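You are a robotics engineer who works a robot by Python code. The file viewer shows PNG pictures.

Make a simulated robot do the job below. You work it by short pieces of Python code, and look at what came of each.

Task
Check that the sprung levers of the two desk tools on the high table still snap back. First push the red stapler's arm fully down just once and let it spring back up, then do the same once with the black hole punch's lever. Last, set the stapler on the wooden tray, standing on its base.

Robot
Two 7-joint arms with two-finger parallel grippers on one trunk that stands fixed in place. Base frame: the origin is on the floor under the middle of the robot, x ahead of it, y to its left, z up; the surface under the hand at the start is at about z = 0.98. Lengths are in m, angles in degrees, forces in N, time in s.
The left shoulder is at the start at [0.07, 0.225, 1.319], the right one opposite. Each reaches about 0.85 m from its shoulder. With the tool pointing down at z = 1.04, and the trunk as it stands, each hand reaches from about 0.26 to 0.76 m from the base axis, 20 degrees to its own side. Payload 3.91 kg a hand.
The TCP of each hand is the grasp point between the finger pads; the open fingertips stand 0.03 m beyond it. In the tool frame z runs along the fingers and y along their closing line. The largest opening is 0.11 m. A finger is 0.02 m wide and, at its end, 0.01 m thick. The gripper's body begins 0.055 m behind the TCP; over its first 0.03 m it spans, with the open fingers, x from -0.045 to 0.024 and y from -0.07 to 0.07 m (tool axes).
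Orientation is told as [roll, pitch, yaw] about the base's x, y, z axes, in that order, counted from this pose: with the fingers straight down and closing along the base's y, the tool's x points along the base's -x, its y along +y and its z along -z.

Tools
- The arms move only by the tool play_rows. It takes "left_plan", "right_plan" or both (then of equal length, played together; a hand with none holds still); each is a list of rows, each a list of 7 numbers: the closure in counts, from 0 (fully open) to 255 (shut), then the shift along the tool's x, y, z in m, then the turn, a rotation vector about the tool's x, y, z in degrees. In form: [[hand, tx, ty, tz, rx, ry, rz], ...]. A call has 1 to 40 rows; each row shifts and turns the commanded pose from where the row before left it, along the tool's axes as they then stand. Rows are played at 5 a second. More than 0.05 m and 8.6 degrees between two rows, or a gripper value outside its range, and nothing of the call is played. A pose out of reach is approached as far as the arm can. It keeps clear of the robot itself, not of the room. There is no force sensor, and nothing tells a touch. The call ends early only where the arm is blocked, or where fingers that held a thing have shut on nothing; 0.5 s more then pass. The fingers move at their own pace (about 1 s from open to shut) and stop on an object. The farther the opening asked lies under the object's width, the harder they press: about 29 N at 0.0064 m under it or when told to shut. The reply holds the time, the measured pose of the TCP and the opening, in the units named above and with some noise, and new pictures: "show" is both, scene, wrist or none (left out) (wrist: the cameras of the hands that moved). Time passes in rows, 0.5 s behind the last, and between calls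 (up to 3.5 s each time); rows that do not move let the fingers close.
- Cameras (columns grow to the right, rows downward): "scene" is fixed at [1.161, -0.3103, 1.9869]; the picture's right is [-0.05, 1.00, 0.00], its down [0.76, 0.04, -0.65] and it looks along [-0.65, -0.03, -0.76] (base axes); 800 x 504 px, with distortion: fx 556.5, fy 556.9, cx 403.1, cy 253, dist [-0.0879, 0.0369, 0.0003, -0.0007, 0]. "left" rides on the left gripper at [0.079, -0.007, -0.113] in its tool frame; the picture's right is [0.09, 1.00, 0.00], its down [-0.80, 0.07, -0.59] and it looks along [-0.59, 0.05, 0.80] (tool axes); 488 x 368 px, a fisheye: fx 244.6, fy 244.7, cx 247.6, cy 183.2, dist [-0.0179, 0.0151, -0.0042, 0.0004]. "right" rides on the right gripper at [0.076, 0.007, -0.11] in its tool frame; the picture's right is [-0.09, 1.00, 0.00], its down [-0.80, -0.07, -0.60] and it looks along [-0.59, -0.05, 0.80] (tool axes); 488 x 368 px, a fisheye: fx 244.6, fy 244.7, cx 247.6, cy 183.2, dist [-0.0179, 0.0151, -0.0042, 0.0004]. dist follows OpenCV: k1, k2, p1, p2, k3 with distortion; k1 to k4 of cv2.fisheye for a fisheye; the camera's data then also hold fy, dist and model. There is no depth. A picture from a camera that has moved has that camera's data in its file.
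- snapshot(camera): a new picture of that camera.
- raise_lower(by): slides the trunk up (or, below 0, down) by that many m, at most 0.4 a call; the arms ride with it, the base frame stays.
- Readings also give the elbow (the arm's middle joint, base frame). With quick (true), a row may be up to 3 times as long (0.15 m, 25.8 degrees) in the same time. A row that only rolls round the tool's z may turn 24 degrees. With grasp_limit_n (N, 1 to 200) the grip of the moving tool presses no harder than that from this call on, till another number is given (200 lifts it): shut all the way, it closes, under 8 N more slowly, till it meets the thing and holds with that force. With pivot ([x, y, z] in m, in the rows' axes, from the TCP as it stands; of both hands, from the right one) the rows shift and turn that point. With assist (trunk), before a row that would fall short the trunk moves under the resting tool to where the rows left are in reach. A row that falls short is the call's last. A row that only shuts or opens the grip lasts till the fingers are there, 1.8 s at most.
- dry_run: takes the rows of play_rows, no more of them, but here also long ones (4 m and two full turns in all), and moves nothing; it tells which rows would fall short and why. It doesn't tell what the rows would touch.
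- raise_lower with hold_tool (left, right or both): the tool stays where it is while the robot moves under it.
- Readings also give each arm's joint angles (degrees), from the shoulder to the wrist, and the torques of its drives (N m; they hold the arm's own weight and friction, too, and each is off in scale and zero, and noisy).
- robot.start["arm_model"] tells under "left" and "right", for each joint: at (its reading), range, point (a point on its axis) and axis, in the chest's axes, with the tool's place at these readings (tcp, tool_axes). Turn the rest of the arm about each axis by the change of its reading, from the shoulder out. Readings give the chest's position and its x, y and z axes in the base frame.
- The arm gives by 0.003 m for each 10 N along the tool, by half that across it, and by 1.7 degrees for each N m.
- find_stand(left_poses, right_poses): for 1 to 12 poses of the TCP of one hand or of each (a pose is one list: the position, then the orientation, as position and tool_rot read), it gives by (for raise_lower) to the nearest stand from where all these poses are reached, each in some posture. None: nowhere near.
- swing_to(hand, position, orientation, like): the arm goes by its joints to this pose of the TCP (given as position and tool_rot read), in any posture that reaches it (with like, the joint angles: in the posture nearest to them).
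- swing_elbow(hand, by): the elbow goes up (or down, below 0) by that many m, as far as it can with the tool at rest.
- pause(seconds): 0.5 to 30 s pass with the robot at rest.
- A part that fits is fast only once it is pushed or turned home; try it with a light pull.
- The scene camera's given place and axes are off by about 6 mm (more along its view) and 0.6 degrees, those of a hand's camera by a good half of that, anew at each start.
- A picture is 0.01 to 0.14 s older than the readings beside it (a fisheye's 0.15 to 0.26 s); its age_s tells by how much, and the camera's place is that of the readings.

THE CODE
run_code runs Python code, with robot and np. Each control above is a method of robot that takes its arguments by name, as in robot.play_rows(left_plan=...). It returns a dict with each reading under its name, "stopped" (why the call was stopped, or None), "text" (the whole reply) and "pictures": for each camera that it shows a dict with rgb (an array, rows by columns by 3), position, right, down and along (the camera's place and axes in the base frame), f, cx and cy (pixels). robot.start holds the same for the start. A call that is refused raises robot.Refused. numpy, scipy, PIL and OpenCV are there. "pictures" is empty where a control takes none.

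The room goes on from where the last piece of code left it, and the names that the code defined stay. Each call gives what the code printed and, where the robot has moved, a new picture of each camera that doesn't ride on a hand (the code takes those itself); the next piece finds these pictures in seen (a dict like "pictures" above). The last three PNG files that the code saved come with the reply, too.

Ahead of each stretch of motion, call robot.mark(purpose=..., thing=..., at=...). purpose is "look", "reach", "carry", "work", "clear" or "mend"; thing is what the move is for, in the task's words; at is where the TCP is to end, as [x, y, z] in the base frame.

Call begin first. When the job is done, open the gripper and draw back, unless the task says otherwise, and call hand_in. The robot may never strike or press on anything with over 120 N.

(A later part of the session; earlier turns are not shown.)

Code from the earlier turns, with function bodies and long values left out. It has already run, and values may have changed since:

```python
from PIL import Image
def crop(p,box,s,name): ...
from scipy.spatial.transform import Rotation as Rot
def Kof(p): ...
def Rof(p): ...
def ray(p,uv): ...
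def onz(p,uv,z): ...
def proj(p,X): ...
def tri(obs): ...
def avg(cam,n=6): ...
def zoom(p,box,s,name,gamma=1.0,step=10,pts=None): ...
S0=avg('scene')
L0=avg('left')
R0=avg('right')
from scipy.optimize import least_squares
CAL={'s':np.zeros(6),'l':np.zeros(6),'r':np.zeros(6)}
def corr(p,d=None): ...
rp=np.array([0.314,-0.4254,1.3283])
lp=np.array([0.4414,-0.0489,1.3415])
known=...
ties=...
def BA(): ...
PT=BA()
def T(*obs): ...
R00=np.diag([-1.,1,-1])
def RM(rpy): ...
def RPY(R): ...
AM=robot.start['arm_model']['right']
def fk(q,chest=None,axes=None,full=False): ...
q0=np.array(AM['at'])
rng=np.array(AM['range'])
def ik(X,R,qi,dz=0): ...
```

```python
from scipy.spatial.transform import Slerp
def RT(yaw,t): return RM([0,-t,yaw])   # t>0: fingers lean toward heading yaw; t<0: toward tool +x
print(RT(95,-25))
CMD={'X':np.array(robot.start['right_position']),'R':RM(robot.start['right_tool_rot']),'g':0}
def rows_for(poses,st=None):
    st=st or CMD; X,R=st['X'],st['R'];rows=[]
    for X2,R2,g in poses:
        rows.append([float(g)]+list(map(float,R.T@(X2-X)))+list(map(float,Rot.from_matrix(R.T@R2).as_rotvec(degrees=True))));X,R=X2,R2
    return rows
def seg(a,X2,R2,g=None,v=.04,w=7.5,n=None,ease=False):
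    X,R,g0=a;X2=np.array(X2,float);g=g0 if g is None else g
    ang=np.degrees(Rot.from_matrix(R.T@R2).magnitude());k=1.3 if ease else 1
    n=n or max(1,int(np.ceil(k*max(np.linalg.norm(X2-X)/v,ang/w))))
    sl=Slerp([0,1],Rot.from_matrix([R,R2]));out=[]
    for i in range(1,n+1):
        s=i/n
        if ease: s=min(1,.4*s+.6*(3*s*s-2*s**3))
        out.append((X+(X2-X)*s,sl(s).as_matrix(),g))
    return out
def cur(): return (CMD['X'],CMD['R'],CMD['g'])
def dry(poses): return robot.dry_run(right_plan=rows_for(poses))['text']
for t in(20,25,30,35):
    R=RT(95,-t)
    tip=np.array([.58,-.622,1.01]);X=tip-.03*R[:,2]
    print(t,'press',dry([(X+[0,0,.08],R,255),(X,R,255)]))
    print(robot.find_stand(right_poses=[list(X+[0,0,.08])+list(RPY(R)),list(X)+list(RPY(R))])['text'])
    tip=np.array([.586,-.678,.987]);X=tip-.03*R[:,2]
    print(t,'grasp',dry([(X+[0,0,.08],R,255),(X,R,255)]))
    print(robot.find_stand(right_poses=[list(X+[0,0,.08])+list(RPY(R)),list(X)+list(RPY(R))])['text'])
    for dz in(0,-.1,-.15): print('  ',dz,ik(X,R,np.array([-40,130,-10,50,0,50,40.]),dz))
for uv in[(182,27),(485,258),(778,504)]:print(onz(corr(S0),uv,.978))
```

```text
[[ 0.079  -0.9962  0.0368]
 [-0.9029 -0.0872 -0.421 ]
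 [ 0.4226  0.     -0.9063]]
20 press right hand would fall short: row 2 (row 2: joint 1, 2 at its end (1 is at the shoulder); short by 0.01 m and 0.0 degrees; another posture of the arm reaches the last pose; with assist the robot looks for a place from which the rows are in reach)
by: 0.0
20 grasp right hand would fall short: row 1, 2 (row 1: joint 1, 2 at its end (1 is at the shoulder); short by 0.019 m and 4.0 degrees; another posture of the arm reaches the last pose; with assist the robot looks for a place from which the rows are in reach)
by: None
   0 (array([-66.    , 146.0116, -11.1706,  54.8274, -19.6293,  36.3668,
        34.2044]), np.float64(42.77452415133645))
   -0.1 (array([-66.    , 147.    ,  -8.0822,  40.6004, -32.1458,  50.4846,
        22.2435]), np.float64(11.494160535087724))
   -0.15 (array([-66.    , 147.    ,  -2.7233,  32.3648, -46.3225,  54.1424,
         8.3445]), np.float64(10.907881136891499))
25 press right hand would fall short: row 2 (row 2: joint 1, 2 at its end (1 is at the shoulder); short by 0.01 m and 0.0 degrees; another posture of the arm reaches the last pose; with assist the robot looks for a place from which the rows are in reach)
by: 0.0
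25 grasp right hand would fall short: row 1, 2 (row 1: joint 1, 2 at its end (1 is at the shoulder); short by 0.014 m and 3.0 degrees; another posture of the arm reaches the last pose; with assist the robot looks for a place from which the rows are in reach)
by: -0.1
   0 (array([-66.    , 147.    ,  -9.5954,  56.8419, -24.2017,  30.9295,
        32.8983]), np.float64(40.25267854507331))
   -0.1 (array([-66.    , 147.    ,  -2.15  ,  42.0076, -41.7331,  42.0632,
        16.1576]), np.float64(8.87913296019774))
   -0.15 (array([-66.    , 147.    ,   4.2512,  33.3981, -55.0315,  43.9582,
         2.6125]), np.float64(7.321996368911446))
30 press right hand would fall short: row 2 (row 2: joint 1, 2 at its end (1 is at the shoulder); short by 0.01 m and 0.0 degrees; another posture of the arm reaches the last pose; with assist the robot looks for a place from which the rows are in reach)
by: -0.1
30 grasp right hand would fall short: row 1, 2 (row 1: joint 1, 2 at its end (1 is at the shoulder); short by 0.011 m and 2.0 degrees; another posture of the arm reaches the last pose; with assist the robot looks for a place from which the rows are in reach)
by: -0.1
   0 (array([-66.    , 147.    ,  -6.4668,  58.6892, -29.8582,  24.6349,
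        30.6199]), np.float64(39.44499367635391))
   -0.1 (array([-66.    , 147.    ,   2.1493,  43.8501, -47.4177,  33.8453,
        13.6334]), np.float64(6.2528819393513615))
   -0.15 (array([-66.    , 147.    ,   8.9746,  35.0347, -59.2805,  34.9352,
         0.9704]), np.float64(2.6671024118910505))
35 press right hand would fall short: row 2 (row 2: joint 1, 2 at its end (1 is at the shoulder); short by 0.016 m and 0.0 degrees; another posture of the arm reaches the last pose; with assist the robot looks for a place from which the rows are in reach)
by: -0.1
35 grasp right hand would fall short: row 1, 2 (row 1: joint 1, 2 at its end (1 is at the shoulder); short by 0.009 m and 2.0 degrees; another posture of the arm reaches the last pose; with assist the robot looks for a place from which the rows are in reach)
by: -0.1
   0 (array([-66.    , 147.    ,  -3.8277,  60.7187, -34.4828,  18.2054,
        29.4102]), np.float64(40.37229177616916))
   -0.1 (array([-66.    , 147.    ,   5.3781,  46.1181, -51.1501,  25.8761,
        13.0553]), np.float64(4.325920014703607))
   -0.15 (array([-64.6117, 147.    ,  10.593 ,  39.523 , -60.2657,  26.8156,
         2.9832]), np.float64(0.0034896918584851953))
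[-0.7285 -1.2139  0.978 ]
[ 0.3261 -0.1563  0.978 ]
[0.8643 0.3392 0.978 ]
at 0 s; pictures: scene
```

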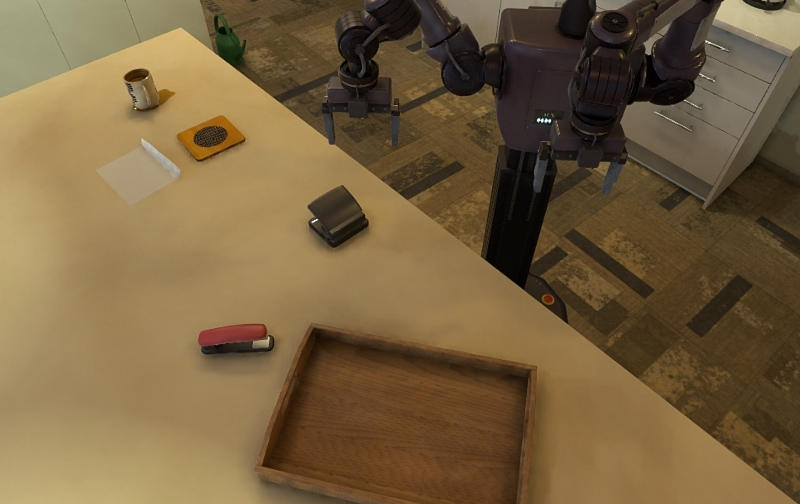

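```python
def ikm(X,R,qi,dz=0):
    ch=np.array(robot.start['chest position'])+[0.005,-.002,dz];mid=rng.mean(1);hw=(rng[:,1]-rng[:,0])/2
    def f(q):
        x,r=fk(q,ch);return np.r_[(x-X)*1000,Rot.from_matrix(r@R.T).as_rotvec()*300,((q-mid)/hw)**4*.5]
    o=least_squares(f,np.clip(qi,rng[:,0]+.01,rng[:,1]-.01),bounds=(rng[:,0],rng[:,1]),max_nfev=60);return o.x,np.linalg.norm(o.fun[:6]),fk(o.x,ch,full=True)[2][3]
rs=np.random.RandomState(0)
def fam(X,R,dz,n=14):
    sols=[]
    for i in range(n):
        q,e,el=ikm(X,R,rs.uniform(rng[:,0],rng[:,1]),dz)
        if e<1 and not any(np.abs(q-s[0]).max()<25 for s in sols): sols.append((q,el))
    for q,el in sols: print('   ',q.round(0),'elbow',el.round(2),'margin',np.minimum(q-rng[:,0],rng[:,1]-q).min().round(0))
import time;t0=time.time()
for dz in(-.1,):
  for nm,tip,R in[('press',[.58,-.622,1.01],RT(95,-20)),('grasp25',[.586,-.675,.987],RT(95,-25)),('grasp30',[.586,-.675,.987],RT(95,-30)),('punch',[.225,-.53,1.01],RT(45,0))]:
    print(dz,nm);fam(np.array(tip)-.03*R[:,2],R,dz)
print(time.time()-t0)
```

```text
-0.1 press
    [-61. 146.  11.  46. -59.  38.   5.] elbow [ 0.3  -0.39  1.32] margin 1.0
    [ 99.  17.  91.  32.  78.  19. 123.] elbow [ 0.35 -0.34  1.26] margin 6.0
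    [ 71.  31. -16.  29.  80. -97. 163.] elbow [ 0.33 -0.38  1.15] margin 4.0
    [  53.   34.   15.   56.  -32. -105. -100.] elbow [ 0.28 -0.4   1.09] margin 10.0
    [ 107.   40. -131.   28.  -81.   14.  -18.] elbow [ 0.31 -0.41  1.28] margin 3.0
    [  66.   38.   13.   37.  -73. -103.  -63.] elbow [ 0.3  -0.41  1.14] margin 11.0
    [  50.   35.    8.   60.   -3. -105. -123.] elbow [ 0.27 -0.4   1.08] margin 10.0
-0.1 grasp25
    [ 77.  28.   7.  17.  67. -67. 168.] elbow [ 0.34 -0.37  1.18] margin 4.0
    [102.  23. 115.  33.  54.  40. 103.] elbow [ 0.34 -0.36  1.26] margin 30.0
    [ 60.  43.   2.  40. -42. -90. -89.] elbow [ 0.27 -0.43  1.12] margin 25.0
-0.1 grasp30
    [ 83.  47. -51.  22. -73. -57. -47.] elbow [ 0.29 -0.44  1.21] margin 11.0
    [  99.   39. -125.   20.  -74.    2.  -22.] elbow [ 0.32 -0.4   1.25] margin 10.0
    [ 84.  24.  43.  15.  76. -25. 148.] elbow [ 0.34 -0.36  1.21] margin 8.0
    [ 70.  47. -22.  32. -66. -76. -60.] elbow [ 0.28 -0.44  1.17] margin 18.0
    [ 91.  20.  80.  25.  72.  11. 129.] elbow [ 0.35 -0.35  1.23] margin 12.0
    [108.  15. 126.  50.  29.  41.  82.] elbow [ 0.35 -0.32  1.29] margin 21.0
    [ 73.  26.  10.  24.  72. -61. 163.] elbow [ 0.34 -0.36  1.16] margin 9.0
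-0.1 punch
    [133.   4.  96. 124.  56.  30.  91.] elbow [ 0.29 -0.27  1.42] margin 20.0
    [ 38. 136. -52. 122. -67.  27.  49.] elbow [-0.04 -0.45  1.39] margin 11.0
4.215659856796265
at 0 s; pictures: none, as the robot has not moved
```

```python
Rp=RT(95,-22);Xh=np.array([.50,-.57,1.23])
qh,e,el=ikm(Xh,Rp,np.array([110,18,115,70,45,40,95.]),0);print(qh.round(1),e,el,RPY(Rp))
for s in np.linspace(0,1,11):
    x,r,pts,_=fk(q0+(qh-q0)*s,full=True);print(round(s,1),x.round(2),r[:,2].round(2),pts[3].round(2))
q=qh
for nm,tip,R in[('press hi',[.58,-.622,1.07],Rp),('press',[.58,-.622,1.01],Rp),('press15',[.58,-.622,1.01],RT(95,-15)),('press10',[.58,-.622,1.01],RT(95,-10)),('grasp20',[.586,-.675,.987],RT(95,-20)),('grasp25',[.586,-.675,.987],RT(95,-25)),('lift',[.586,-.66,1.08],RT(95,-25)),('place',[.66,-.37,.995],RT(105,-25)),('place',[.69,-.36,.995],RT(135,-25)),('punch',[.225,-.53,1.01],RT(45,0)),('punch',[.225,-.53,1.01],RT(135,0))]:
    q,e,el=ikm(np.array(tip)-.03*R[:,2],R,qh,-.1);print(nm,q.round(0),round(e,2),el.round(2))
```

```text
[124.3  -5.1 108.2  81.2  54.   37.3  85.2] 0.0005120848971640442 [ 0.3255 -0.2194  1.4826] [-0. 22. 95.]
0.0 [ 0.31 -0.42  1.33] [ 0. -0. -1.] [ 0.01 -0.39  1.56]
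0.1 [ 0.38 -0.36  1.41] [ 0.45  0.26 -0.86] [-0.01 -0.45  1.5 ]
0.2 [ 0.38 -0.3   1.56] [ 0.69  0.57 -0.45] [-0.   -0.49  1.44]
0.3 [ 0.27 -0.29  1.7 ] [0.6  0.8  0.09] [ 0.03 -0.52  1.37]
0.4 [ 0.08 -0.34  1.78] [0.17 0.84 0.52] [ 0.08 -0.53  1.33]
0.5 [-0.09 -0.46  1.74] [-0.39  0.65  0.65] [ 0.15 -0.51  1.3 ]
0.6 [-0.18 -0.61  1.59] [-0.85  0.29  0.44] [ 0.22 -0.48  1.31]
0.7 [-0.12 -0.73  1.4 ] [-0.99 -0.1  -0.01] [ 0.28 -0.43  1.33]
0.8 [ 0.06 -0.78  1.26] [-0.79 -0.39 -0.47] [ 0.32 -0.37  1.38]
0.9 [ 0.3  -0.72  1.2 ] [-0.38 -0.48 -0.79] [ 0.34 -0.3   1.43]
1.0 [ 0.5  -0.57  1.23] [ 0.03 -0.37 -0.93] [ 0.32 -0.22  1.48]
press hi [115.  13. 115.  48.  57.  45.  99.] 0.0 [ 0.34 -0.31  1.33]
press [108.  11. 112.  50.  57.  37. 101.] 0.0 [ 0.35 -0.3   1.3 ]
press15 [110.  21. 123.  39.  59.  47. 101.] 0.0 [ 0.33 -0.35  1.3 ]
press10 [111.  29. 135.  33.  55.  58.  96.] 0.0 [ 0.32 -0.38  1.3 ]
grasp20 [104.  29. 129.  28.  48.  52.  95.] 0.0 [ 0.32 -0.39  1.27]
grasp25 [102.  23. 115.  33.  54.  40. 103.] 0.0 [ 0.34 -0.36  1.26]
lift [114.  20. 117.  38.  55.  50.  98.] 0.0 [ 0.33 -0.35  1.32]
place [109. -20. 121.  62.  51.  39. 110.] 0.0 [ 0.35 -0.14  1.3 ]
place [112. -20. 125.  68.  44.  26.  76.] 0.0 [ 0.34 -0.14  1.32]
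punch [133.   4.  96. 124.  56.  30.  91.] 0.0 [ 0.29 -0.27  1.42]
punch [133.   4.  96. 123.  56.  30.   1.] 0.0 [ 0.29 -0.27  1.42]
at 0 s; pictures: none, as the robot has not moved
```

```python
qa=np.array([-55,140,-5,45,-30,55,30.])
for dz in(-.15,-.18,-.21):
  print(dz)
  for nm,tip,R in[('press',[.58,-.622,1.005],Rp),('press15',[.58,-.622,1.005],RT(95,-15)),('press10',[.58,-.622,1.005],RT(95,-10)),('press135',[.58,-.622,1.005],RT(135,-15)),('grasp20',[.586,-.675,.987],RT(95,-20)),('grasp25',[.586,-.675,.987],RT(95,-25)),('grasp30',[.586,-.675,.987],RT(95,-30)),('lift',[.58,-.65,1.08],RT(95,-25)),('place',[.66,-.40,.995],RT(105,-25)),('place',[.68,-.40,.995],RT(135,-25)),('place',[.71,-.44,.995],RT(170,-25)),('punch',[.225,-.53,1.01],RT(45,0)),('punch',[.225,-.53,1.01],RT(135,0))]:
    q,e,el=ikm(np.array(tip)-.03*R[:,2],R,qa,dz);print('  ',nm,q.round(0),round(e,2),el.round(2))
```

```text
-0.15
   press [-58. 147.  12.  44. -66.  38.  -0.] 0.01 [ 0.3  -0.39  1.29]
   press15 [-64. 147.  15.  31. -71.  47. -10.] 4.12 [ 0.31 -0.39  1.26]
   press10 [-62. 147.   6.  33. -62.  58.  -4.] 9.77 [ 0.31 -0.39  1.27]
   press135 [-49. 139.  11.  51. -56.  42. -37.] 0.0 [ 0.26 -0.42  1.3 ]
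   grasp20 [-66. 147.  -0.  32. -50.  53.   5.] 7.0 [ 0.31 -0.39  1.25]
   grasp25 [-66. 147.   6.  33. -58.  43.   1.] 2.9 [ 0.31 -0.39  1.25]
   grasp30 [-64. 147.   8.  38. -59.  34.   3.] 0.01 [ 0.31 -0.39  1.26]
   lift [-61. 147.  25.  25. -82.  29. -21.] 11.47 [ 0.31 -0.38  1.28]
   place [-66. 147.  59.  60. -84.   1.   6.] 31.97 [ 0.32 -0.38  1.27]
   place [-64. 147.  55.  59. -75.   5. -22.] 0.01 [ 0.31 -0.38  1.27]
   place [-58. 144.  37.  56. -51.  26. -53.] 0.0 [ 0.29 -0.4   1.29]
   punch [ 37. 140. -45. 121. -72.  34.  47.] 0.0 [-0.05 -0.43  1.35]
   punch [ 37. 140. -45. 121. -72.  34. -43.] 0.0 [-0.05 -0.43  1.35]
-0.18
   press [-62. 147.  24.  31. -79.  33. -14.] 0.06 [ 0.31 -0.38  1.24]
   press15 [-61. 147.  16.  30. -76.  46. -14.] 10.99 [ 0.31 -0.39  1.24]
   press10 [-59. 147.   7.  33. -67.  57.  -8.] 17.76 [ 0.3  -0.39  1.25]
   press135 [-48. 141.   8.  48. -57.  46. -38.] 0.0 [ 0.26 -0.41  1.28]
   grasp20 [-66. 147.   3.  27. -59.  53.  -4.] 12.33 [ 0.31 -0.39  1.22]
   grasp25 [-66. 147.  11.  28. -66.  42.  -8.] 6.73 [ 0.31 -0.39  1.22]
   grasp30 [-66. 147.  16.  29. -68.  32.  -8.] 0.18 [ 0.31 -0.39  1.22]
   lift [-57. 147.  26.  25. -84.  28. -23.] 19.66 [ 0.3  -0.38  1.26]
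   place [-61. 147.  56.  61. -84.   4.   6.] 38.64 [ 0.31 -0.38  1.25]
   place [-65. 147.  63.  55. -81.   2. -26.] 0.02 [ 0.31 -0.38  1.24]
   place [-56. 145.  38.  54. -55.  28. -56.] 0.0 [ 0.29 -0.39  1.26]
   punch [ 36. 143. -41. 119. -75.  39.  45.] 0.0 [-0.05 -0.42  1.33]
   punch [ 36. 143. -41. 119. -75.  39. -45.] 0.0 [-0.05 -0.42  1.33]
-0.21
   press [-61. 147.  28.  27. -84.  29. -20.] 6.52 [ 0.31 -0.38  1.22]
   press15 [-58. 147.  18.  29. -80.  44. -18.] 18.83 [ 0.3  -0.39  1.23]
   press10 [-56. 147.   8.  33. -72.  56. -13.] 26.69 [ 0.3  -0.39  1.23]
   press135 [-46. 144.   5.  45. -58.  51. -39.] 0.0 [ 0.26 -0.4   1.26]
   grasp20 [-62. 147.   4.  27. -63.  52.  -8.] 19.74 [ 0.31 -0.39  1.21]
   grasp25 [-64. 147.  13.  26. -70.  40. -13.] 12.96 [ 0.31 -0.39  1.2 ]
   grasp30 [-66. 147.  22.  24. -75.  29. -16.] 5.07 [ 0.31 -0.38  1.2 ]
   lift [-53. 147.  23.  28. -84.  29. -23.] 29.31 [ 0.29 -0.38  1.25]
   place [-57. 147.  53.  63. -84.   7.   6.] 46.3 [ 0.3  -0.38  1.24]
   place [-63. 147.  66.  53. -84.   1. -29.] 4.32 [ 0.31 -0.38  1.22]
   place [-55. 147.  37.  51. -58.  31. -58.] 0.0 [ 0.29 -0.38  1.24]
   punch [ 34. 145. -37. 116. -77.  43.  42.] 0.0 [-0.05 -0.41  1.32]
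   punch [ 34. 145. -37. 116. -77.  43. -48.] 0.0 [-0.05 -0.41  1.32]
at 0 s; pictures: none, as the robot has not moved
```

```python
def brief(r): print({k:r[k] for k in r if k.startswith('right') or k in('stopped','clock','chest position')})
robot.mark(purpose='reach',thing="red stapler's arm",at=[.58,-.612,1.08])
try:
    r=robot.swing_to(hand='right',position=list(Xh),orientation=[0,22,95],like=[float(a) for a in qh]);brief(r);LAST=r
    R1=avg('right');R1['id']='r';zoom(R1,(0,0,488,368),2,'a.png',0.8,step=40)
except robot.Refused as e: print('refused',e)
```

```text
refused it found no way there; nothing moved
at 0 s; pictures: scene
```

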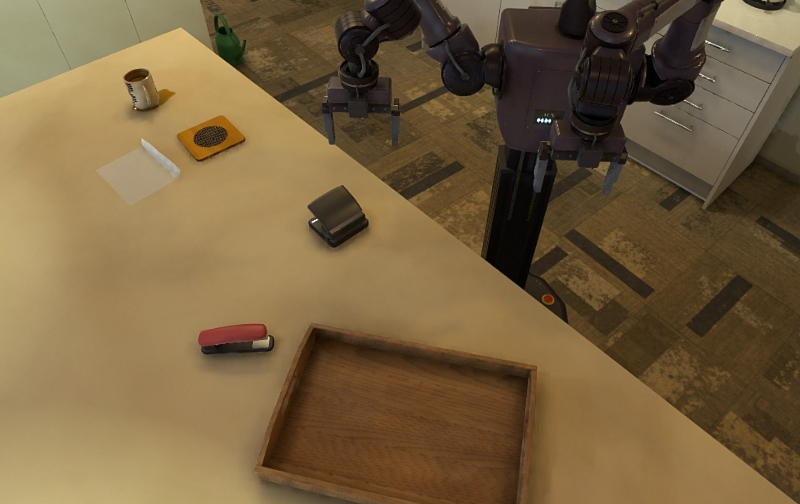

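```python
def tp(tip,R,g=255,dz=0): return (np.array(tip,float)-.03*R[:,2]-[0,0,dz],R,g)
import re
def sh(t): return re.sub(r'\(1 is at the shoulder\)|; another posture.*?(?=\))|; with assist.*?(?=\))','',t)[:170]
for dz in(-.1,-.12,-.14,-.16):
  print(dz)
  for yaw,t in((95,15),(95,20),(135,10),(135,15)):
    R=RT(yaw,-t);print('  press',yaw,t,sh(dry([tp([.58,-.622,z],R,dz=dz) for z in(1.07,1.04,1.005)])))
  for t in(22,26,30,34):
    R=RT(95,-t);print('  grasp',t,sh(dry([tp([.581,-.63,1.07],R,dz=dz),tp([.583,-.65,1.03],R,dz=dz),tp([.586,-.675,.987],R,dz=dz),tp([.586,-.675,1.01],R,dz=dz),tp([.57,-.64,1.08],R,dz=dz),tp([.66,-.42,1.08],RT(135,-t),dz=dz),tp([.68,-.40,.99],RT(135,-t),dz=dz)])))
```

```text
-0.1
  press 95 15 right hand would fall short: row 1 (row 1: joint 2 at its end ; short by 0.023 m and 6.0 degrees)
  press 95 20 every row is in reach
  press 135 10 every row is in reach
  press 135 15 every row is in reach
  grasp 22 right hand would fall short: row 3, 4, 7 (row 3: joint 1, 2 at its end ; short by 0.013 m and 0.0 degrees)
  grasp 26 every row is in reach
  grasp 30 every row is in reach
  grasp 34 every row is in reach
-0.12
  press 95 15 right hand would fall short: row 1, 2 (row 1: joint 2, 5 at its end ; short by 0.03 m and 8.0 degrees)
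  press 95 20 right hand would fall short: row 1 (row 1: joint 2, 5 at its end ; short by 0.011 m and 3.0 degrees)
  press 135 10 every row is in reach
  press 135 15 every row is in reach
  grasp 22 right hand would fall short: row 1, 3, 4, 5, 7 (row 1: joint 2, 5 at its end ; short by 0.01 m and 2.0 degrees)
  grasp 26 every row is in reach
  grasp 30 every row is in reach
  grasp 34 every row is in reach
-0.14
  press 95 15 right hand would fall short: row 1, 2, 3 (row 1: joint 2, 5 at its end ; short by 0.048 m and 13.0 degrees)
  press 95 20 right hand would fall short: row 1, 2 (row 1: joint 2, 5 at its end ; short by 0.029 m and 8.0 degrees)
  press 135 10 right hand would fall short: row 1 (row 1: joint 2 at its end ; short by 0.009 m and 3.0 degrees)
  press 135 15 every row is in reach
  grasp 22 right hand would fall short: row 1, 2, 3, 4, 5, 7 (row 1: joint 2, 5 at its end ; short by 0.021 m and 5.0 degrees)
  grasp 26 right hand would fall short: row 2, 4 (row 2: joint 2, 5 at its end ; short by 0.043 m and 0.0 degrees)
  grasp 30 every row is in reach
  grasp 34 every row is in reach
-0.16
  press 95 15 right hand would fall short: row 1, 2, 3 (row 1: joint 2, 5 at its end ; short by 0.075 m and 21.0 degrees)
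  press 95 20 right hand would fall short: row 1, 2 (row 1: joint 2, 5 at its end ; short by 0.056 m and 16.0 degrees)
  press 135 10 right hand would fall short: row 1 (row 1: joint 2 at its end ; short by 0.032 m and 12.0 degrees)
  press 135 15 every row is in reach
  grasp 22 right hand would fall short: row 1, 2, 3, 4, 5, 6, 7 (row 1: joint 2, 5 at its end ; short by 0.048 m and 13.0 degrees)
  grasp 26 right hand would fall short: row 1, 2, 4, 5 (row 1: joint 2, 5 at its end ; short by 0.029 m and 8.0 degrees)
  grasp 30 every row is in reach
  grasp 34 right hand would fall short: row 1 (row 1: joint 2, 5 at its end ; short by 0.24 m and 72.0 degrees)
at 0 s; pictures: scene
```

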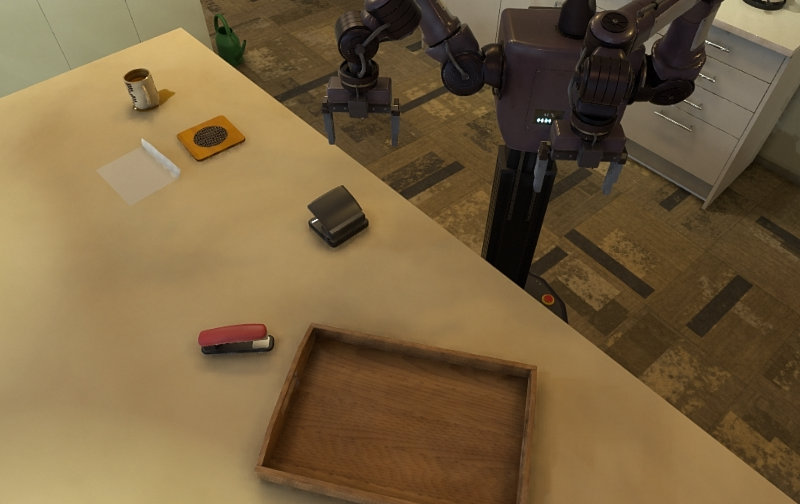

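```python
LOG=[]
def play(poses,**kw):
    global LAST
    r=robot.play_rows(right_plan=rows_for(poses),**kw);LAST=r
    CMD.update(X=poses[-1][0],R=poses[-1][1],g=poses[-1][2]);LOG.append((CMD['X'].copy(),r))
    brief(r);print('cmd',CMD['X'],RPY(CMD['R']))
    if r['stopped'] or 'short' in r['text']: print(r['text'])
    return r
def rpic(n=5):
    p=avg('right',n);p['id']='r';return p
def spic(n=8):
    p=avg('scene',n);p['id']='s';return p
def lpic(n=8):
    p=avg('left',n);p['id']='l';return p
Rp=RT(108,-25)
for z in(1.07,1.005):print(ikm(tp([.58,-.622,z],Rp)[0],Rp,qa,-.11))
Xh=np.array([.50,-.59,1.24])
path=seg(cur(),Xh,Rp,255,ease=True,w=8)
print(len(path),dry(path),dry(path+[tp([.58,-.622,z],Rp,dz=-.11) for z in(1.07,1.04,1.005)]))
if 'every row' in dry(path):
    robot.mark(purpose='reach',thing="red stapler's arm",at=[.576,-.61,1.08])
    play(path);R1=rpic();S1=spic();zoom(R1,(0,0,488,368),2,'a.png',0.8,step=40);P1=LAST
```

```text
(array([-48.5584, 140.9553,  17.526 ,  53.6929, -66.8431,  25.4997,
       -12.0777]), np.float64(0.0030336809684829453), array([ 0.264 , -0.4116,  1.3507]))
(array([-53.5413, 137.6916,  19.2036,  57.7225, -61.1175,  20.219 ,
        -6.9218]), np.float64(0.002648361513672168), array([ 0.2671, -0.4244,  1.3276]))
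18 every row is in reach every row is in reach
{'stopped': None, 'clock': 4.8, 'right_position': [0.4966, -0.5894, 1.2416], 'right_tool_rot': [0.3, 24.8, 108.0], 'right_opening': 0.0, 'right_joint angles': [-23.0, 136.6, 5.6, 79.9, -69.1, 20.9, -6.4], 'right_joint torques': [13.6, 10.75, 4.54, -5.98, 0.11, -0.39, -0.01], 'right_elbow': [0.174, -0.4288, 1.5133], "right joints allow a turn about the tool's z of": [180.0, -170.0], 'chest position': [0.005, -0.0025, 1.319]}
cmd [ 0.5  -0.59  1.24] [  0.  25. 108.]
at 5 s; pictures: scene, a.png
```

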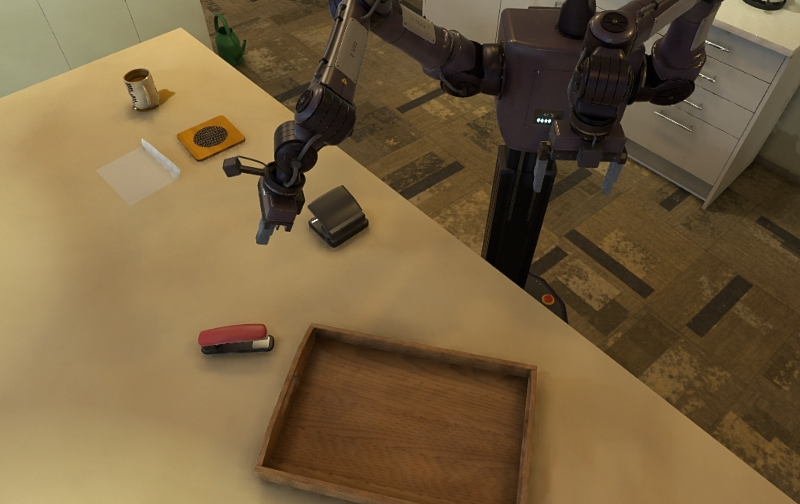

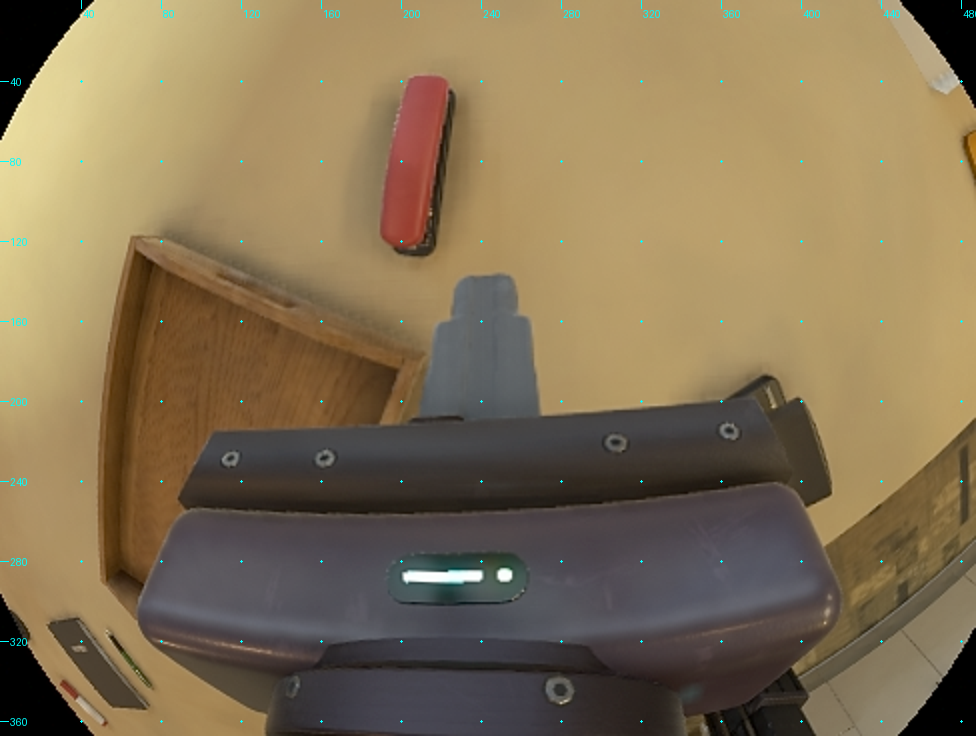

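```python
print(LAST['text'])
r=robot.raise_lower(by=-.11);LAST=r;print(r['text']);CMD['X']=CMD['X']+[0,0,-.11];P2=r
R2=rpic();S2=spic();L2=lpic()
zoom(R2,(0,0,488,368),2,'a.png',0.8,step=40)
zoom(R2,(130,0,250,135),8,'b.png',0.6)
zoom(L2,(0,110,100,190),10,'c.png',0.7)
```

```text
clock: 4.8
left_position: [0.4414, -0.0491, 1.3415]
left_tool_rot: [0.1, 0.1, 0.0]
left_opening: 0.1099
left_joint angles: [161.6, -6.2, -132.9, 85.5, -37.1, 74.3, -169.3]
left_joint torques: [10.25, 7.89, -0.1, -5.42, -0.11, -0.12, -0.06]
left_elbow: [0.1786, 0.1773, 1.5995]
right_position: [0.4966, -0.5894, 1.2416]
right_tool_rot: [0.3, 24.8, 108.0]
right_opening: 0.0
right_joint angles: [-23.0, 136.6, 5.6, 79.9, -69.1, 20.9, -6.4]
right_joint torques: [13.6, 10.75, 4.54, -5.98, 0.11, -0.39, -0.01]
right_elbow: [0.174, -0.4288, 1.5133]
right joints allow a turn about the tool's z of: [180.0, -170.0]
trunk travel left (down, up): [-0.814, 0.126]
chest position: [0.005, -0.0025, 1.319]
chest axes: [[1.0, 0.0, -0.0035], [0.0, 1.0, 0.0023], [0.0035, -0.0023, 1.0]]
clock: 6.8
left_position: [0.4411, -0.0487, 1.2318]
left_tool_rot: [0.1, 0.1, 0.0]
left_opening: 0.1099
left_joint angles: [161.6, -6.2, -132.9, 85.4, -37.2, 74.4, -169.4]
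left_joint torques: [9.48, 7.28, 0.19, -5.8, 0.04, -0.19, -0.04]
left_elbow: [0.1757, 0.1787, 1.4865]
right_position: [0.4982, -0.5885, 1.1319]
right_tool_rot: [0.2, 24.8, 107.9]
right_opening: 0.0
right_joint angles: [-23.0, 136.6, 5.8, 79.6, -69.3, 21.0, -6.6]
right_joint torques: [13.25, 10.49, 4.63, -5.71, 0.26, -0.49, 0.05]
right_elbow: [0.174, -0.43, 1.4016]
trunk travel left (down, up): [-0.704, 0.236]
chest position: [0.0038, -0.0033, 1.2077]
chest axes: [[1.0, 0.0, -0.0032], [0.0, 1.0, 0.0021], [0.0032, -0.0021, 1.0]]
at 7 s; pictures: scene, a.png, b.png, c.png
```

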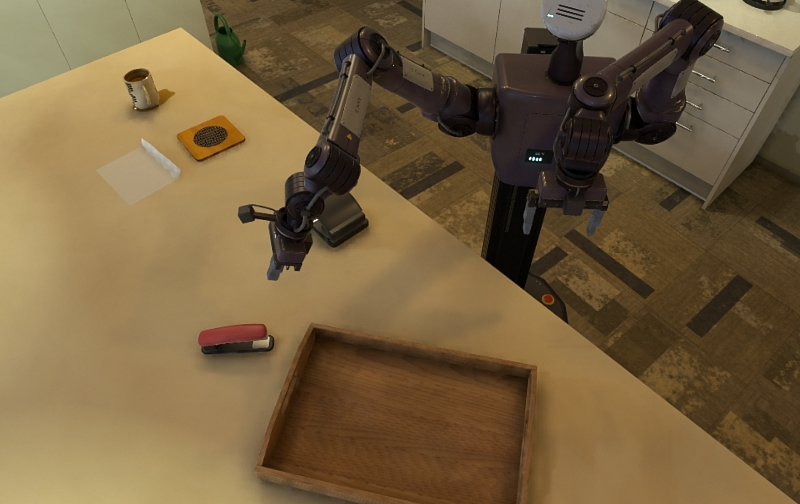

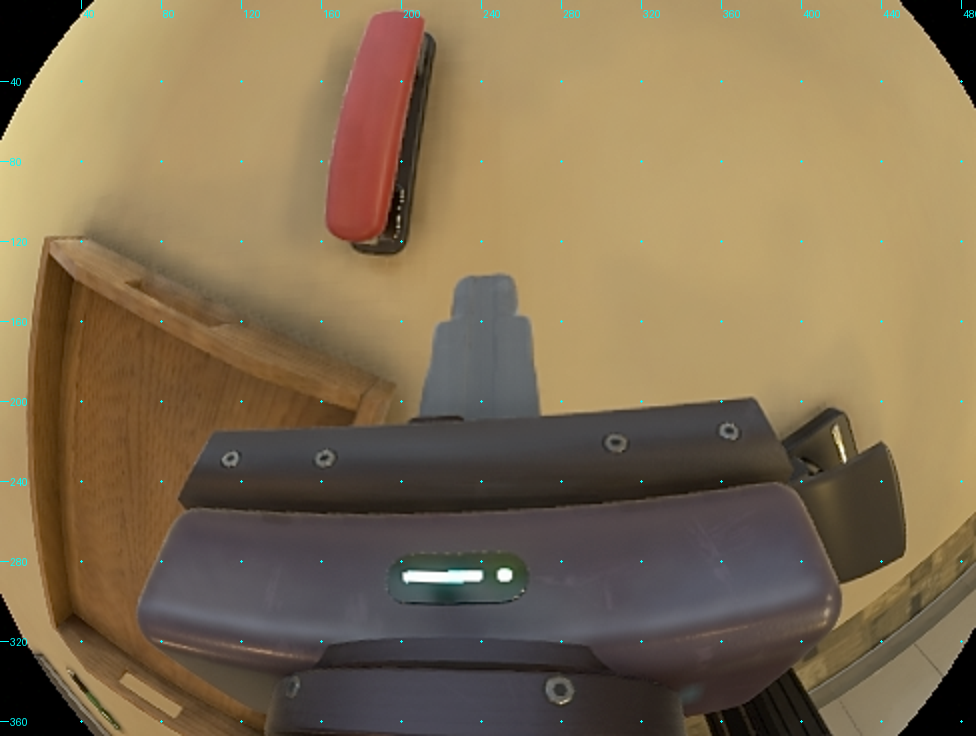

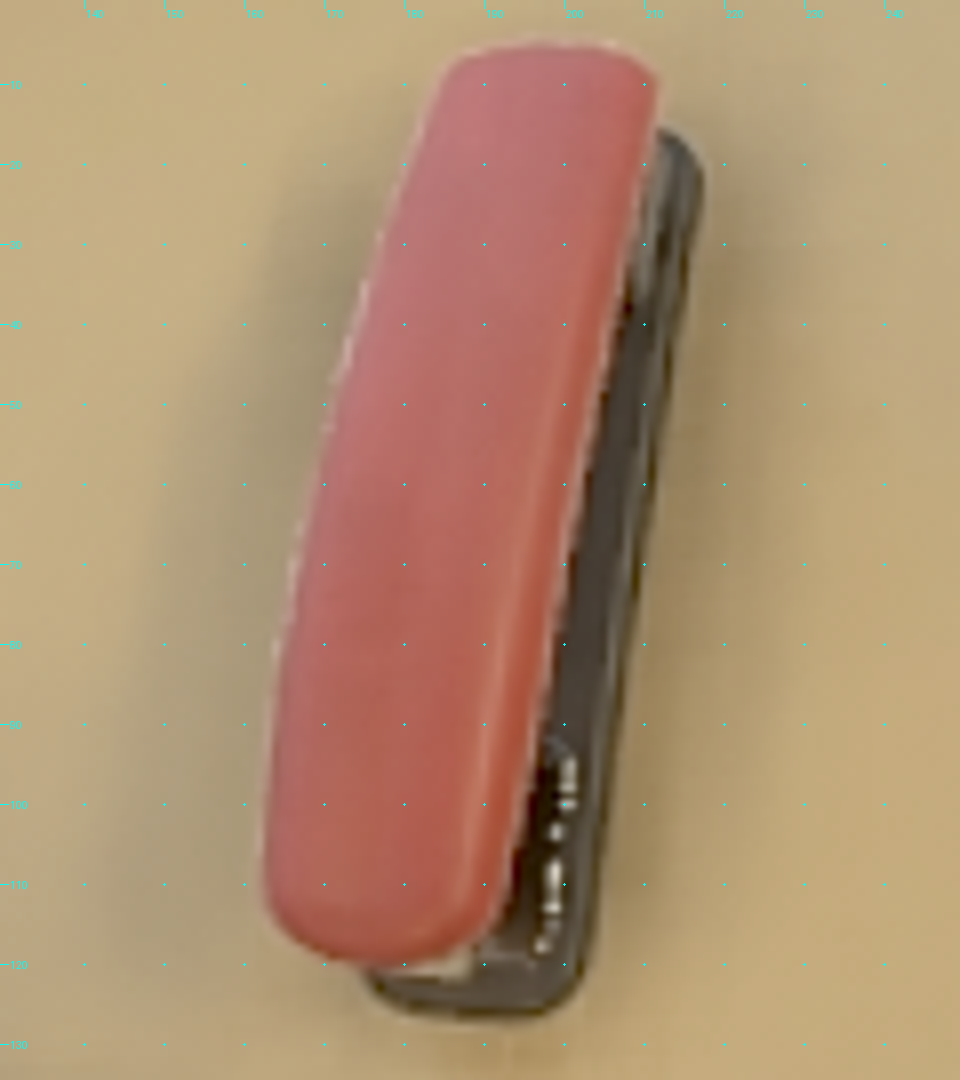

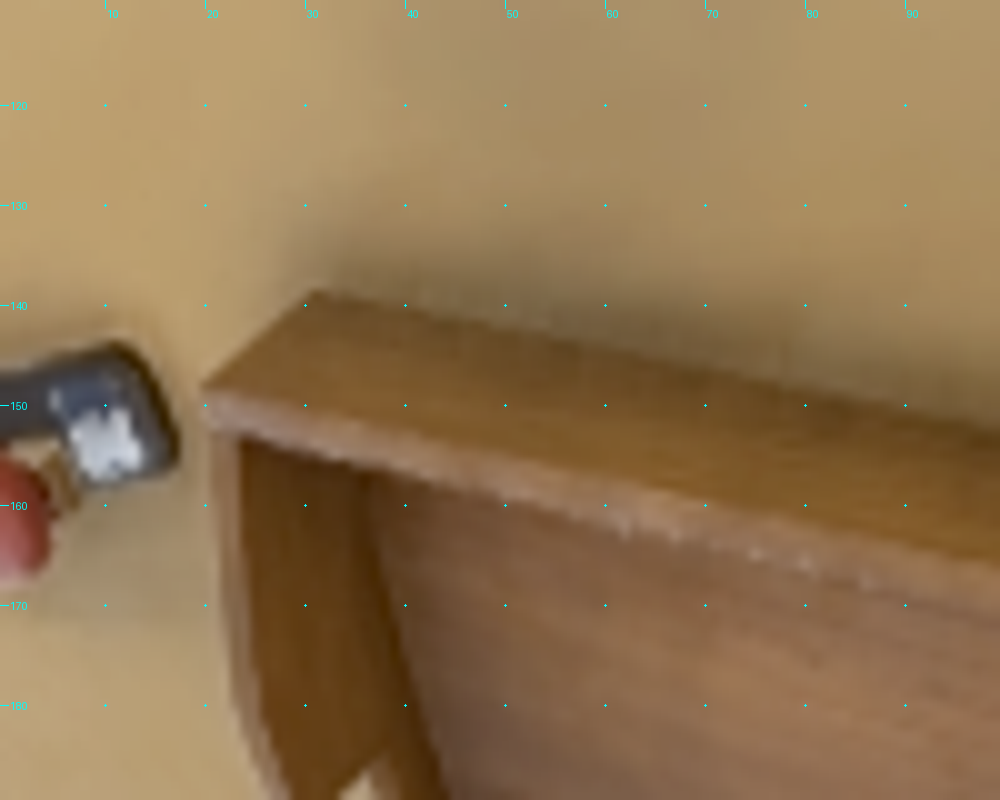

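```python
def multi(items,name,s=10,gamma=.65,half=22,cols=3,pts=None):
    ims=[]
    for p,(u,v) in items:
        u=int(u);v=int(v);zoom(corr(p),(u-half,v-half,u+half,v+half),s,'/tmp/t.bmp',gamma,pts=pts);ims.append(Image.open('/tmp/t.bmp').copy())
    w=ims[0].width;rows=(len(ims)+cols-1)//cols;o=Image.new('RGB',(w*cols,w*rows))
    for i,im in enumerate(ims):o.paste(im,(w*(i%cols),w*(i//cols)))
    o.save(name)
multi([(R1,(70,122)),(R1,(202,180)),(R1,(56,288)),(R2,(32,126)),(R2,(186,197)),(R2,(32,310))],'a.png')
zoom(R2,(380,195,470,300),10,'b.png',0.55)
multi([(R1,(392,202)),(R1,(408,238)),(S1,(264,232)),(S2,(275,270)),(S2,(528,226)),(S2,(594,226))],'c.png')
print(PT)
for p in(R1,R2):print(proj(corr(p),list(PT.values())))
```

```text
{'trayA': array([ 0.5484, -0.526 ,  1.0196]), 'trayAin': array([ 0.5599, -0.5198,  1.0192]), 'trayAb': array([ 0.5478, -0.5264,  0.9781]), 'trayB': array([ 0.6241, -0.0742,  1.0155]), 'trayBin': array([ 0.6334, -0.0883,  1.0177]), 'trayC': array([ 0.8509, -0.5799,  1.0169]), 'levA': array([ 0.2511, -0.5751,  1.0539]), 'levB': array([ 0.18  , -0.5018,  1.0587])}
[[208.7452 182.6485]
 [200.7142 184.7087]
 [213.8424 177.4222]
 [150.0728 351.7042]
 [146.1671 347.9486]
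 [ 64.3995 116.2534]
 [403.0817 202.3189]
 [417.9864 251.2639]]
[[191.7075 203.9652]
 [180.952  206.5168]
 [200.7135 194.2813]
 [135.8612 385.8014]
 [131.0848 382.2337]
 [ 21.8477 116.4108]
 [447.9793 227.3012]
 [456.5016 283.7404]]
at 7 s; pictures: a.png, b.png, c.png
```

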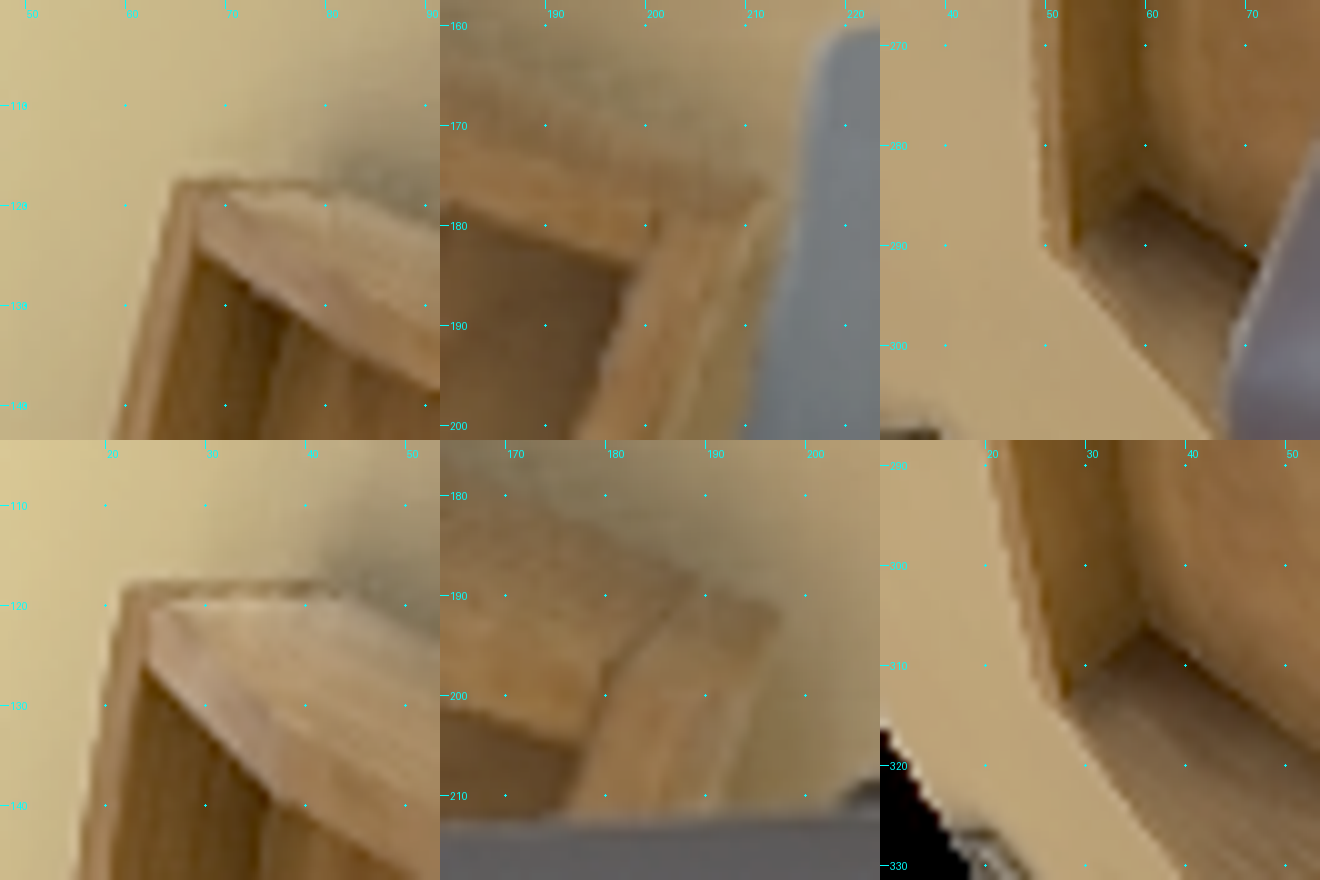

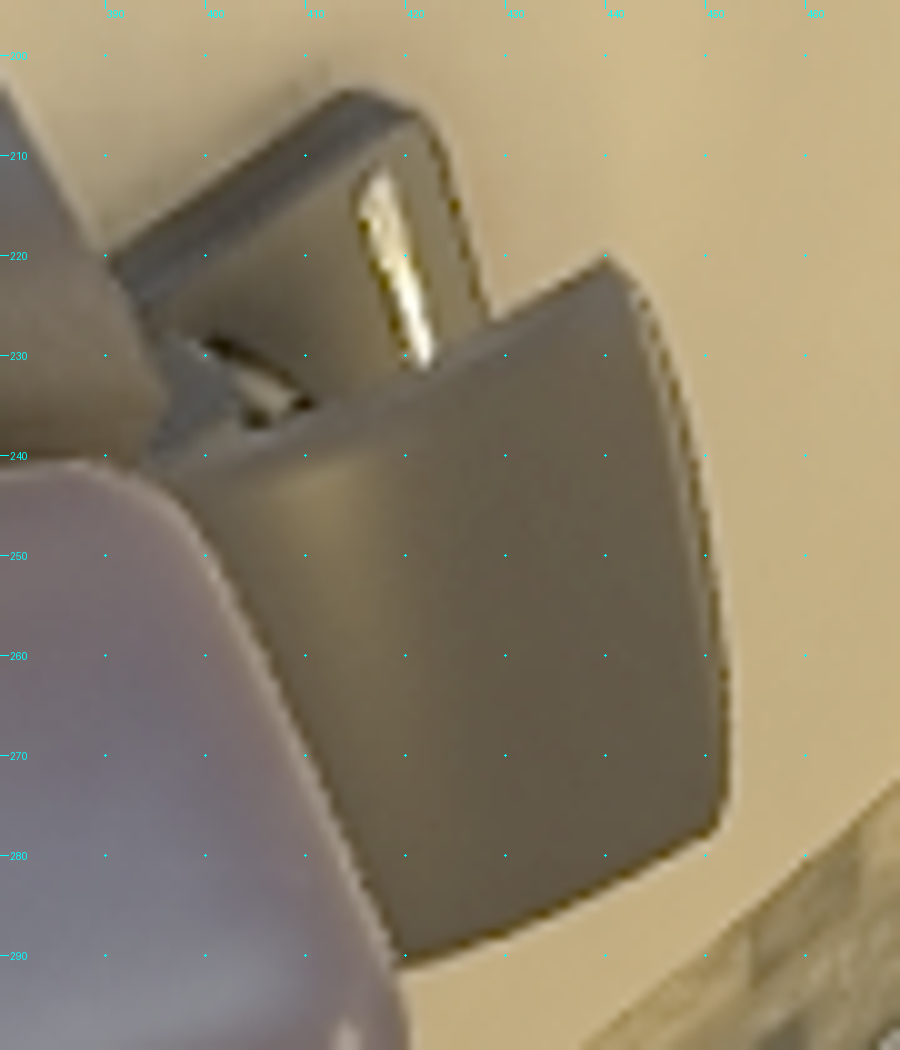

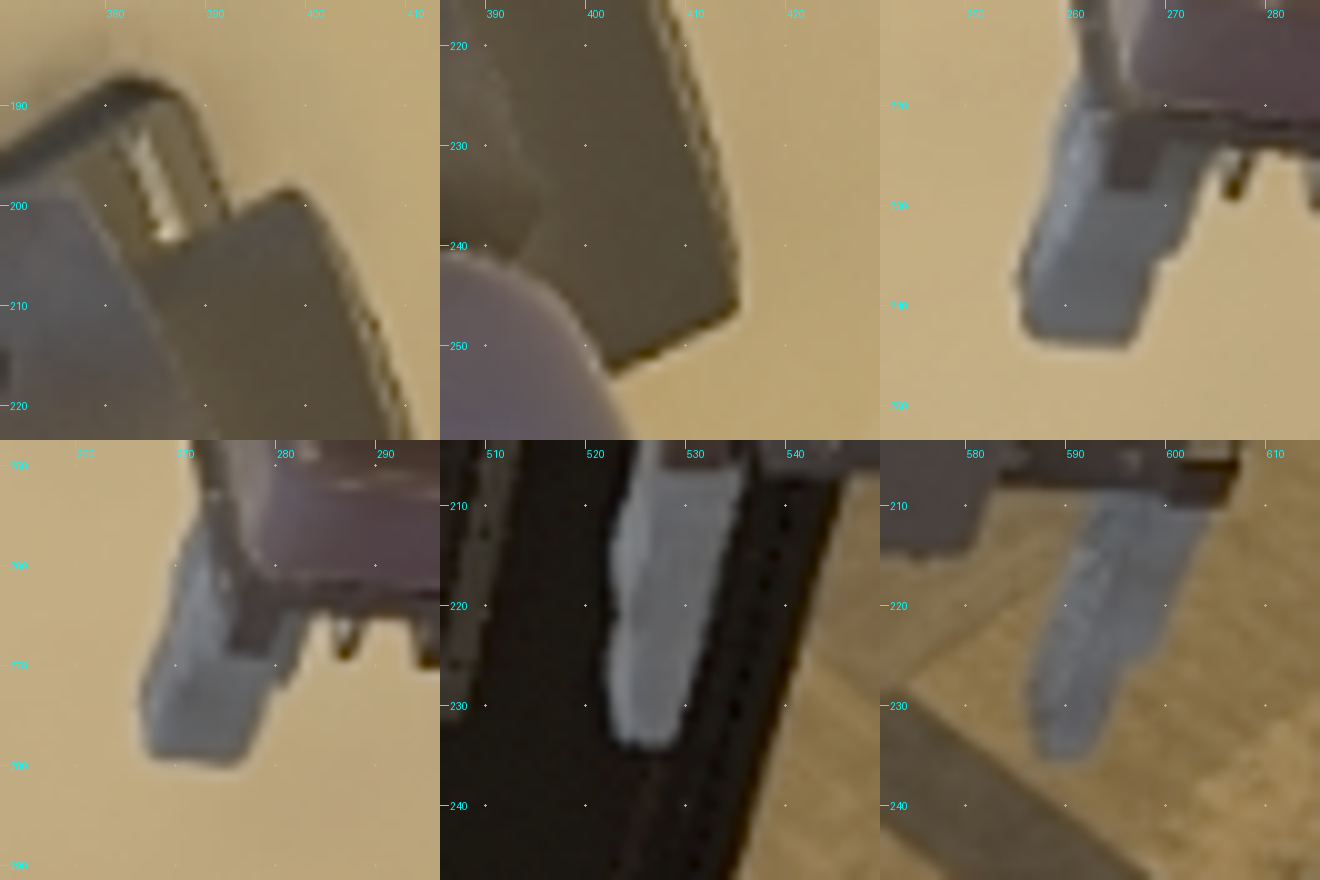

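```python
def toolpt(r,v,h='right'): return np.array(r[h+'_position'])+RM(r[h+'_tool_rot'])@np.array(v)
ties['trayC']+=[(R1,(65,117.3)),(R2,(22,118))]
ties['trayCin']=[(S0,(261.5,465)),(R1,(67,124)),(R2,(23.8,126))]
ties['trayCfl']=[(R1,(76.3,130.5)),(R2,(36.5,139))];del ties['trayCfl']
ties['trayAin']+=[(R1,(198.8,184.3)),(R2,(177.7,205)),(L2,(23.3,153))]
ties['trayA']+=[(L2,(19.5,148))]
ties['trayAb']+=[(R1,(212.7,176)),(R2,(197.5,191.2)),(L2,(31,138.5))]
ties['trayDin']=[(R1,(53,290.5)),(R2,(28.3,313.3))]
ties['trayDfl']=[(R1,(59.7,284)),(R2,(36,305.5))]
ties['levA']+=[(R1,(399,198.2)),(R2,(440.5,220.3))]
ties['levB']+=[(R1,(415.3,246.7)),(R2,(451.8,277.3))]
known+=[(S1,(261.3,244.2),toolpt(P1,[0,-.009,.03])),(S2,(272,279.8),toolpt(P2,[0,-.009,.03])),(S2,(526.5,234.2),toolpt(P2,[-.008,-.06,.03],'left')),(S2,(590,236),toolpt(P2,[-.008,.06,.03],'left'))]
PT=BA()
for p,uv,X in known: print(uv,proj(corr(p),X)-uv)
for n in ties: print(n,[(proj(corr(p),PT[n])[0]-uv).round(1).tolist() for p,uv in ties[n]])
print('tip in hand cam',proj(corr(R2),[toolpt(P2,v) for v in([.01,0,.03],[.01,-.01,.03],[.01,.01,.03])]))
zoom(corr(R2),(200,120,280,200),10,'a.png',.7,pts=[toolpt(P2,v) for v in([.01,0,.03],[.01,-.01,.03],[.01,.01,.03],[.01,0,0])])
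```

```text
{'s': array([ 0.0018, -0.0003,  0.0084, -0.0126,  0.003 ,  0.0007]), 'l': array([ 0.0015,  0.0003, -0.0025, -0.0035, -0.0012,  0.0013]), 'r': array([ 0.0022,  0.002 , -0.0078, -0.0001,  0.001 , -0.0006])} 22.453093904784716 2.355428782232385
trayA [ 0.5506 -0.5252  1.0208] [0.0009 0.001  0.0018]
trayAin [ 0.5625 -0.5185  1.0208] [0.0007 0.0007 0.0017]
trayAb [ 0.5507 -0.5268  0.9776] [0.0008 0.0007 0.0021]
trayB [ 0.625  -0.0737  1.0169] [0.0014 0.0013 0.0024]
trayBin [ 0.6343 -0.0878  1.0191] [0.0014 0.0013 0.0024]
trayC [ 0.8528 -0.5781  1.0194] [0.0012 0.001  0.0018]
levA [ 0.2489 -0.5778  1.0458] [0.0013 0.001  0.0019]
levB [ 0.1747 -0.503   1.0503] [0.0015 0.001  0.002 ]
trayCin [ 0.8442 -0.5666  1.02  ] [0.0012 0.0011 0.0019]
trayDin [ 0.9187 -0.1358  1.0165] [0.0109 0.0123 0.0081]
trayDfl [ 0.9219 -0.1342  0.9814] [0.0116 0.013  0.0094]
(331.3, 144) [[ 0.3889 -0.6526]]
(394, 145.6) [[ 0.1543 -0.3371]]
(537, 192) [[ 0.3194 -0.2235]]
(606, 194.4) [[-0.1605  0.2231]]
(261.3, 244.2) [[-0.2514 -0.6862]]
(272, 279.8) [[0.0869 0.6272]]
(526.5, 234.2) [[ 0.1977 -0.413 ]]
(590, 236) [[-0.0994  0.2287]]
trayA [[-0.3, -0.1], [0.4, -0.0], [-0.3, 0.3], [0.3, -0.3]]
trayAin [[-0.1, 0.0], [0.6, 0.3], [-0.2, 0.4], [-0.4, -0.3], [0.5, 0.1], [-0.0, -0.5]]
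trayAb [[-0.3, 0.2], [-0.1, 0.2], [-1.0, -0.3], [0.7, 0.4], [0.2, -0.4]]
trayB [[-0.2, -0.0], [0.2, 0.1]]
trayBin [[-0.3, -0.1], [0.3, 0.1]]
trayC [[0.2, 0.1], [-0.6, 0.3], [-0.5, 0.1], [0.6, -0.1]]
levA [[-0.3, 0.9], [0.2, -0.2], [-0.3, -0.4], [0.8, 0.4]]
levB [[0.5, 0.3], [-0.6, -0.2], [-0.4, 0.1], [0.1, 0.1]]
trayCin [[0.2, -0.1], [-0.7, -0.0], [0.5, -0.2]]
trayDin [[-0.1, -0.1], [0.1, 0.1]]
trayDfl [[-0.2, -0.2], [0.1, 0.2]]
tip in hand cam [[242.4045 137.4668]
 [227.515  138.7017]
 [257.4148 136.3431]]
at 7 s; pictures: a.png
```

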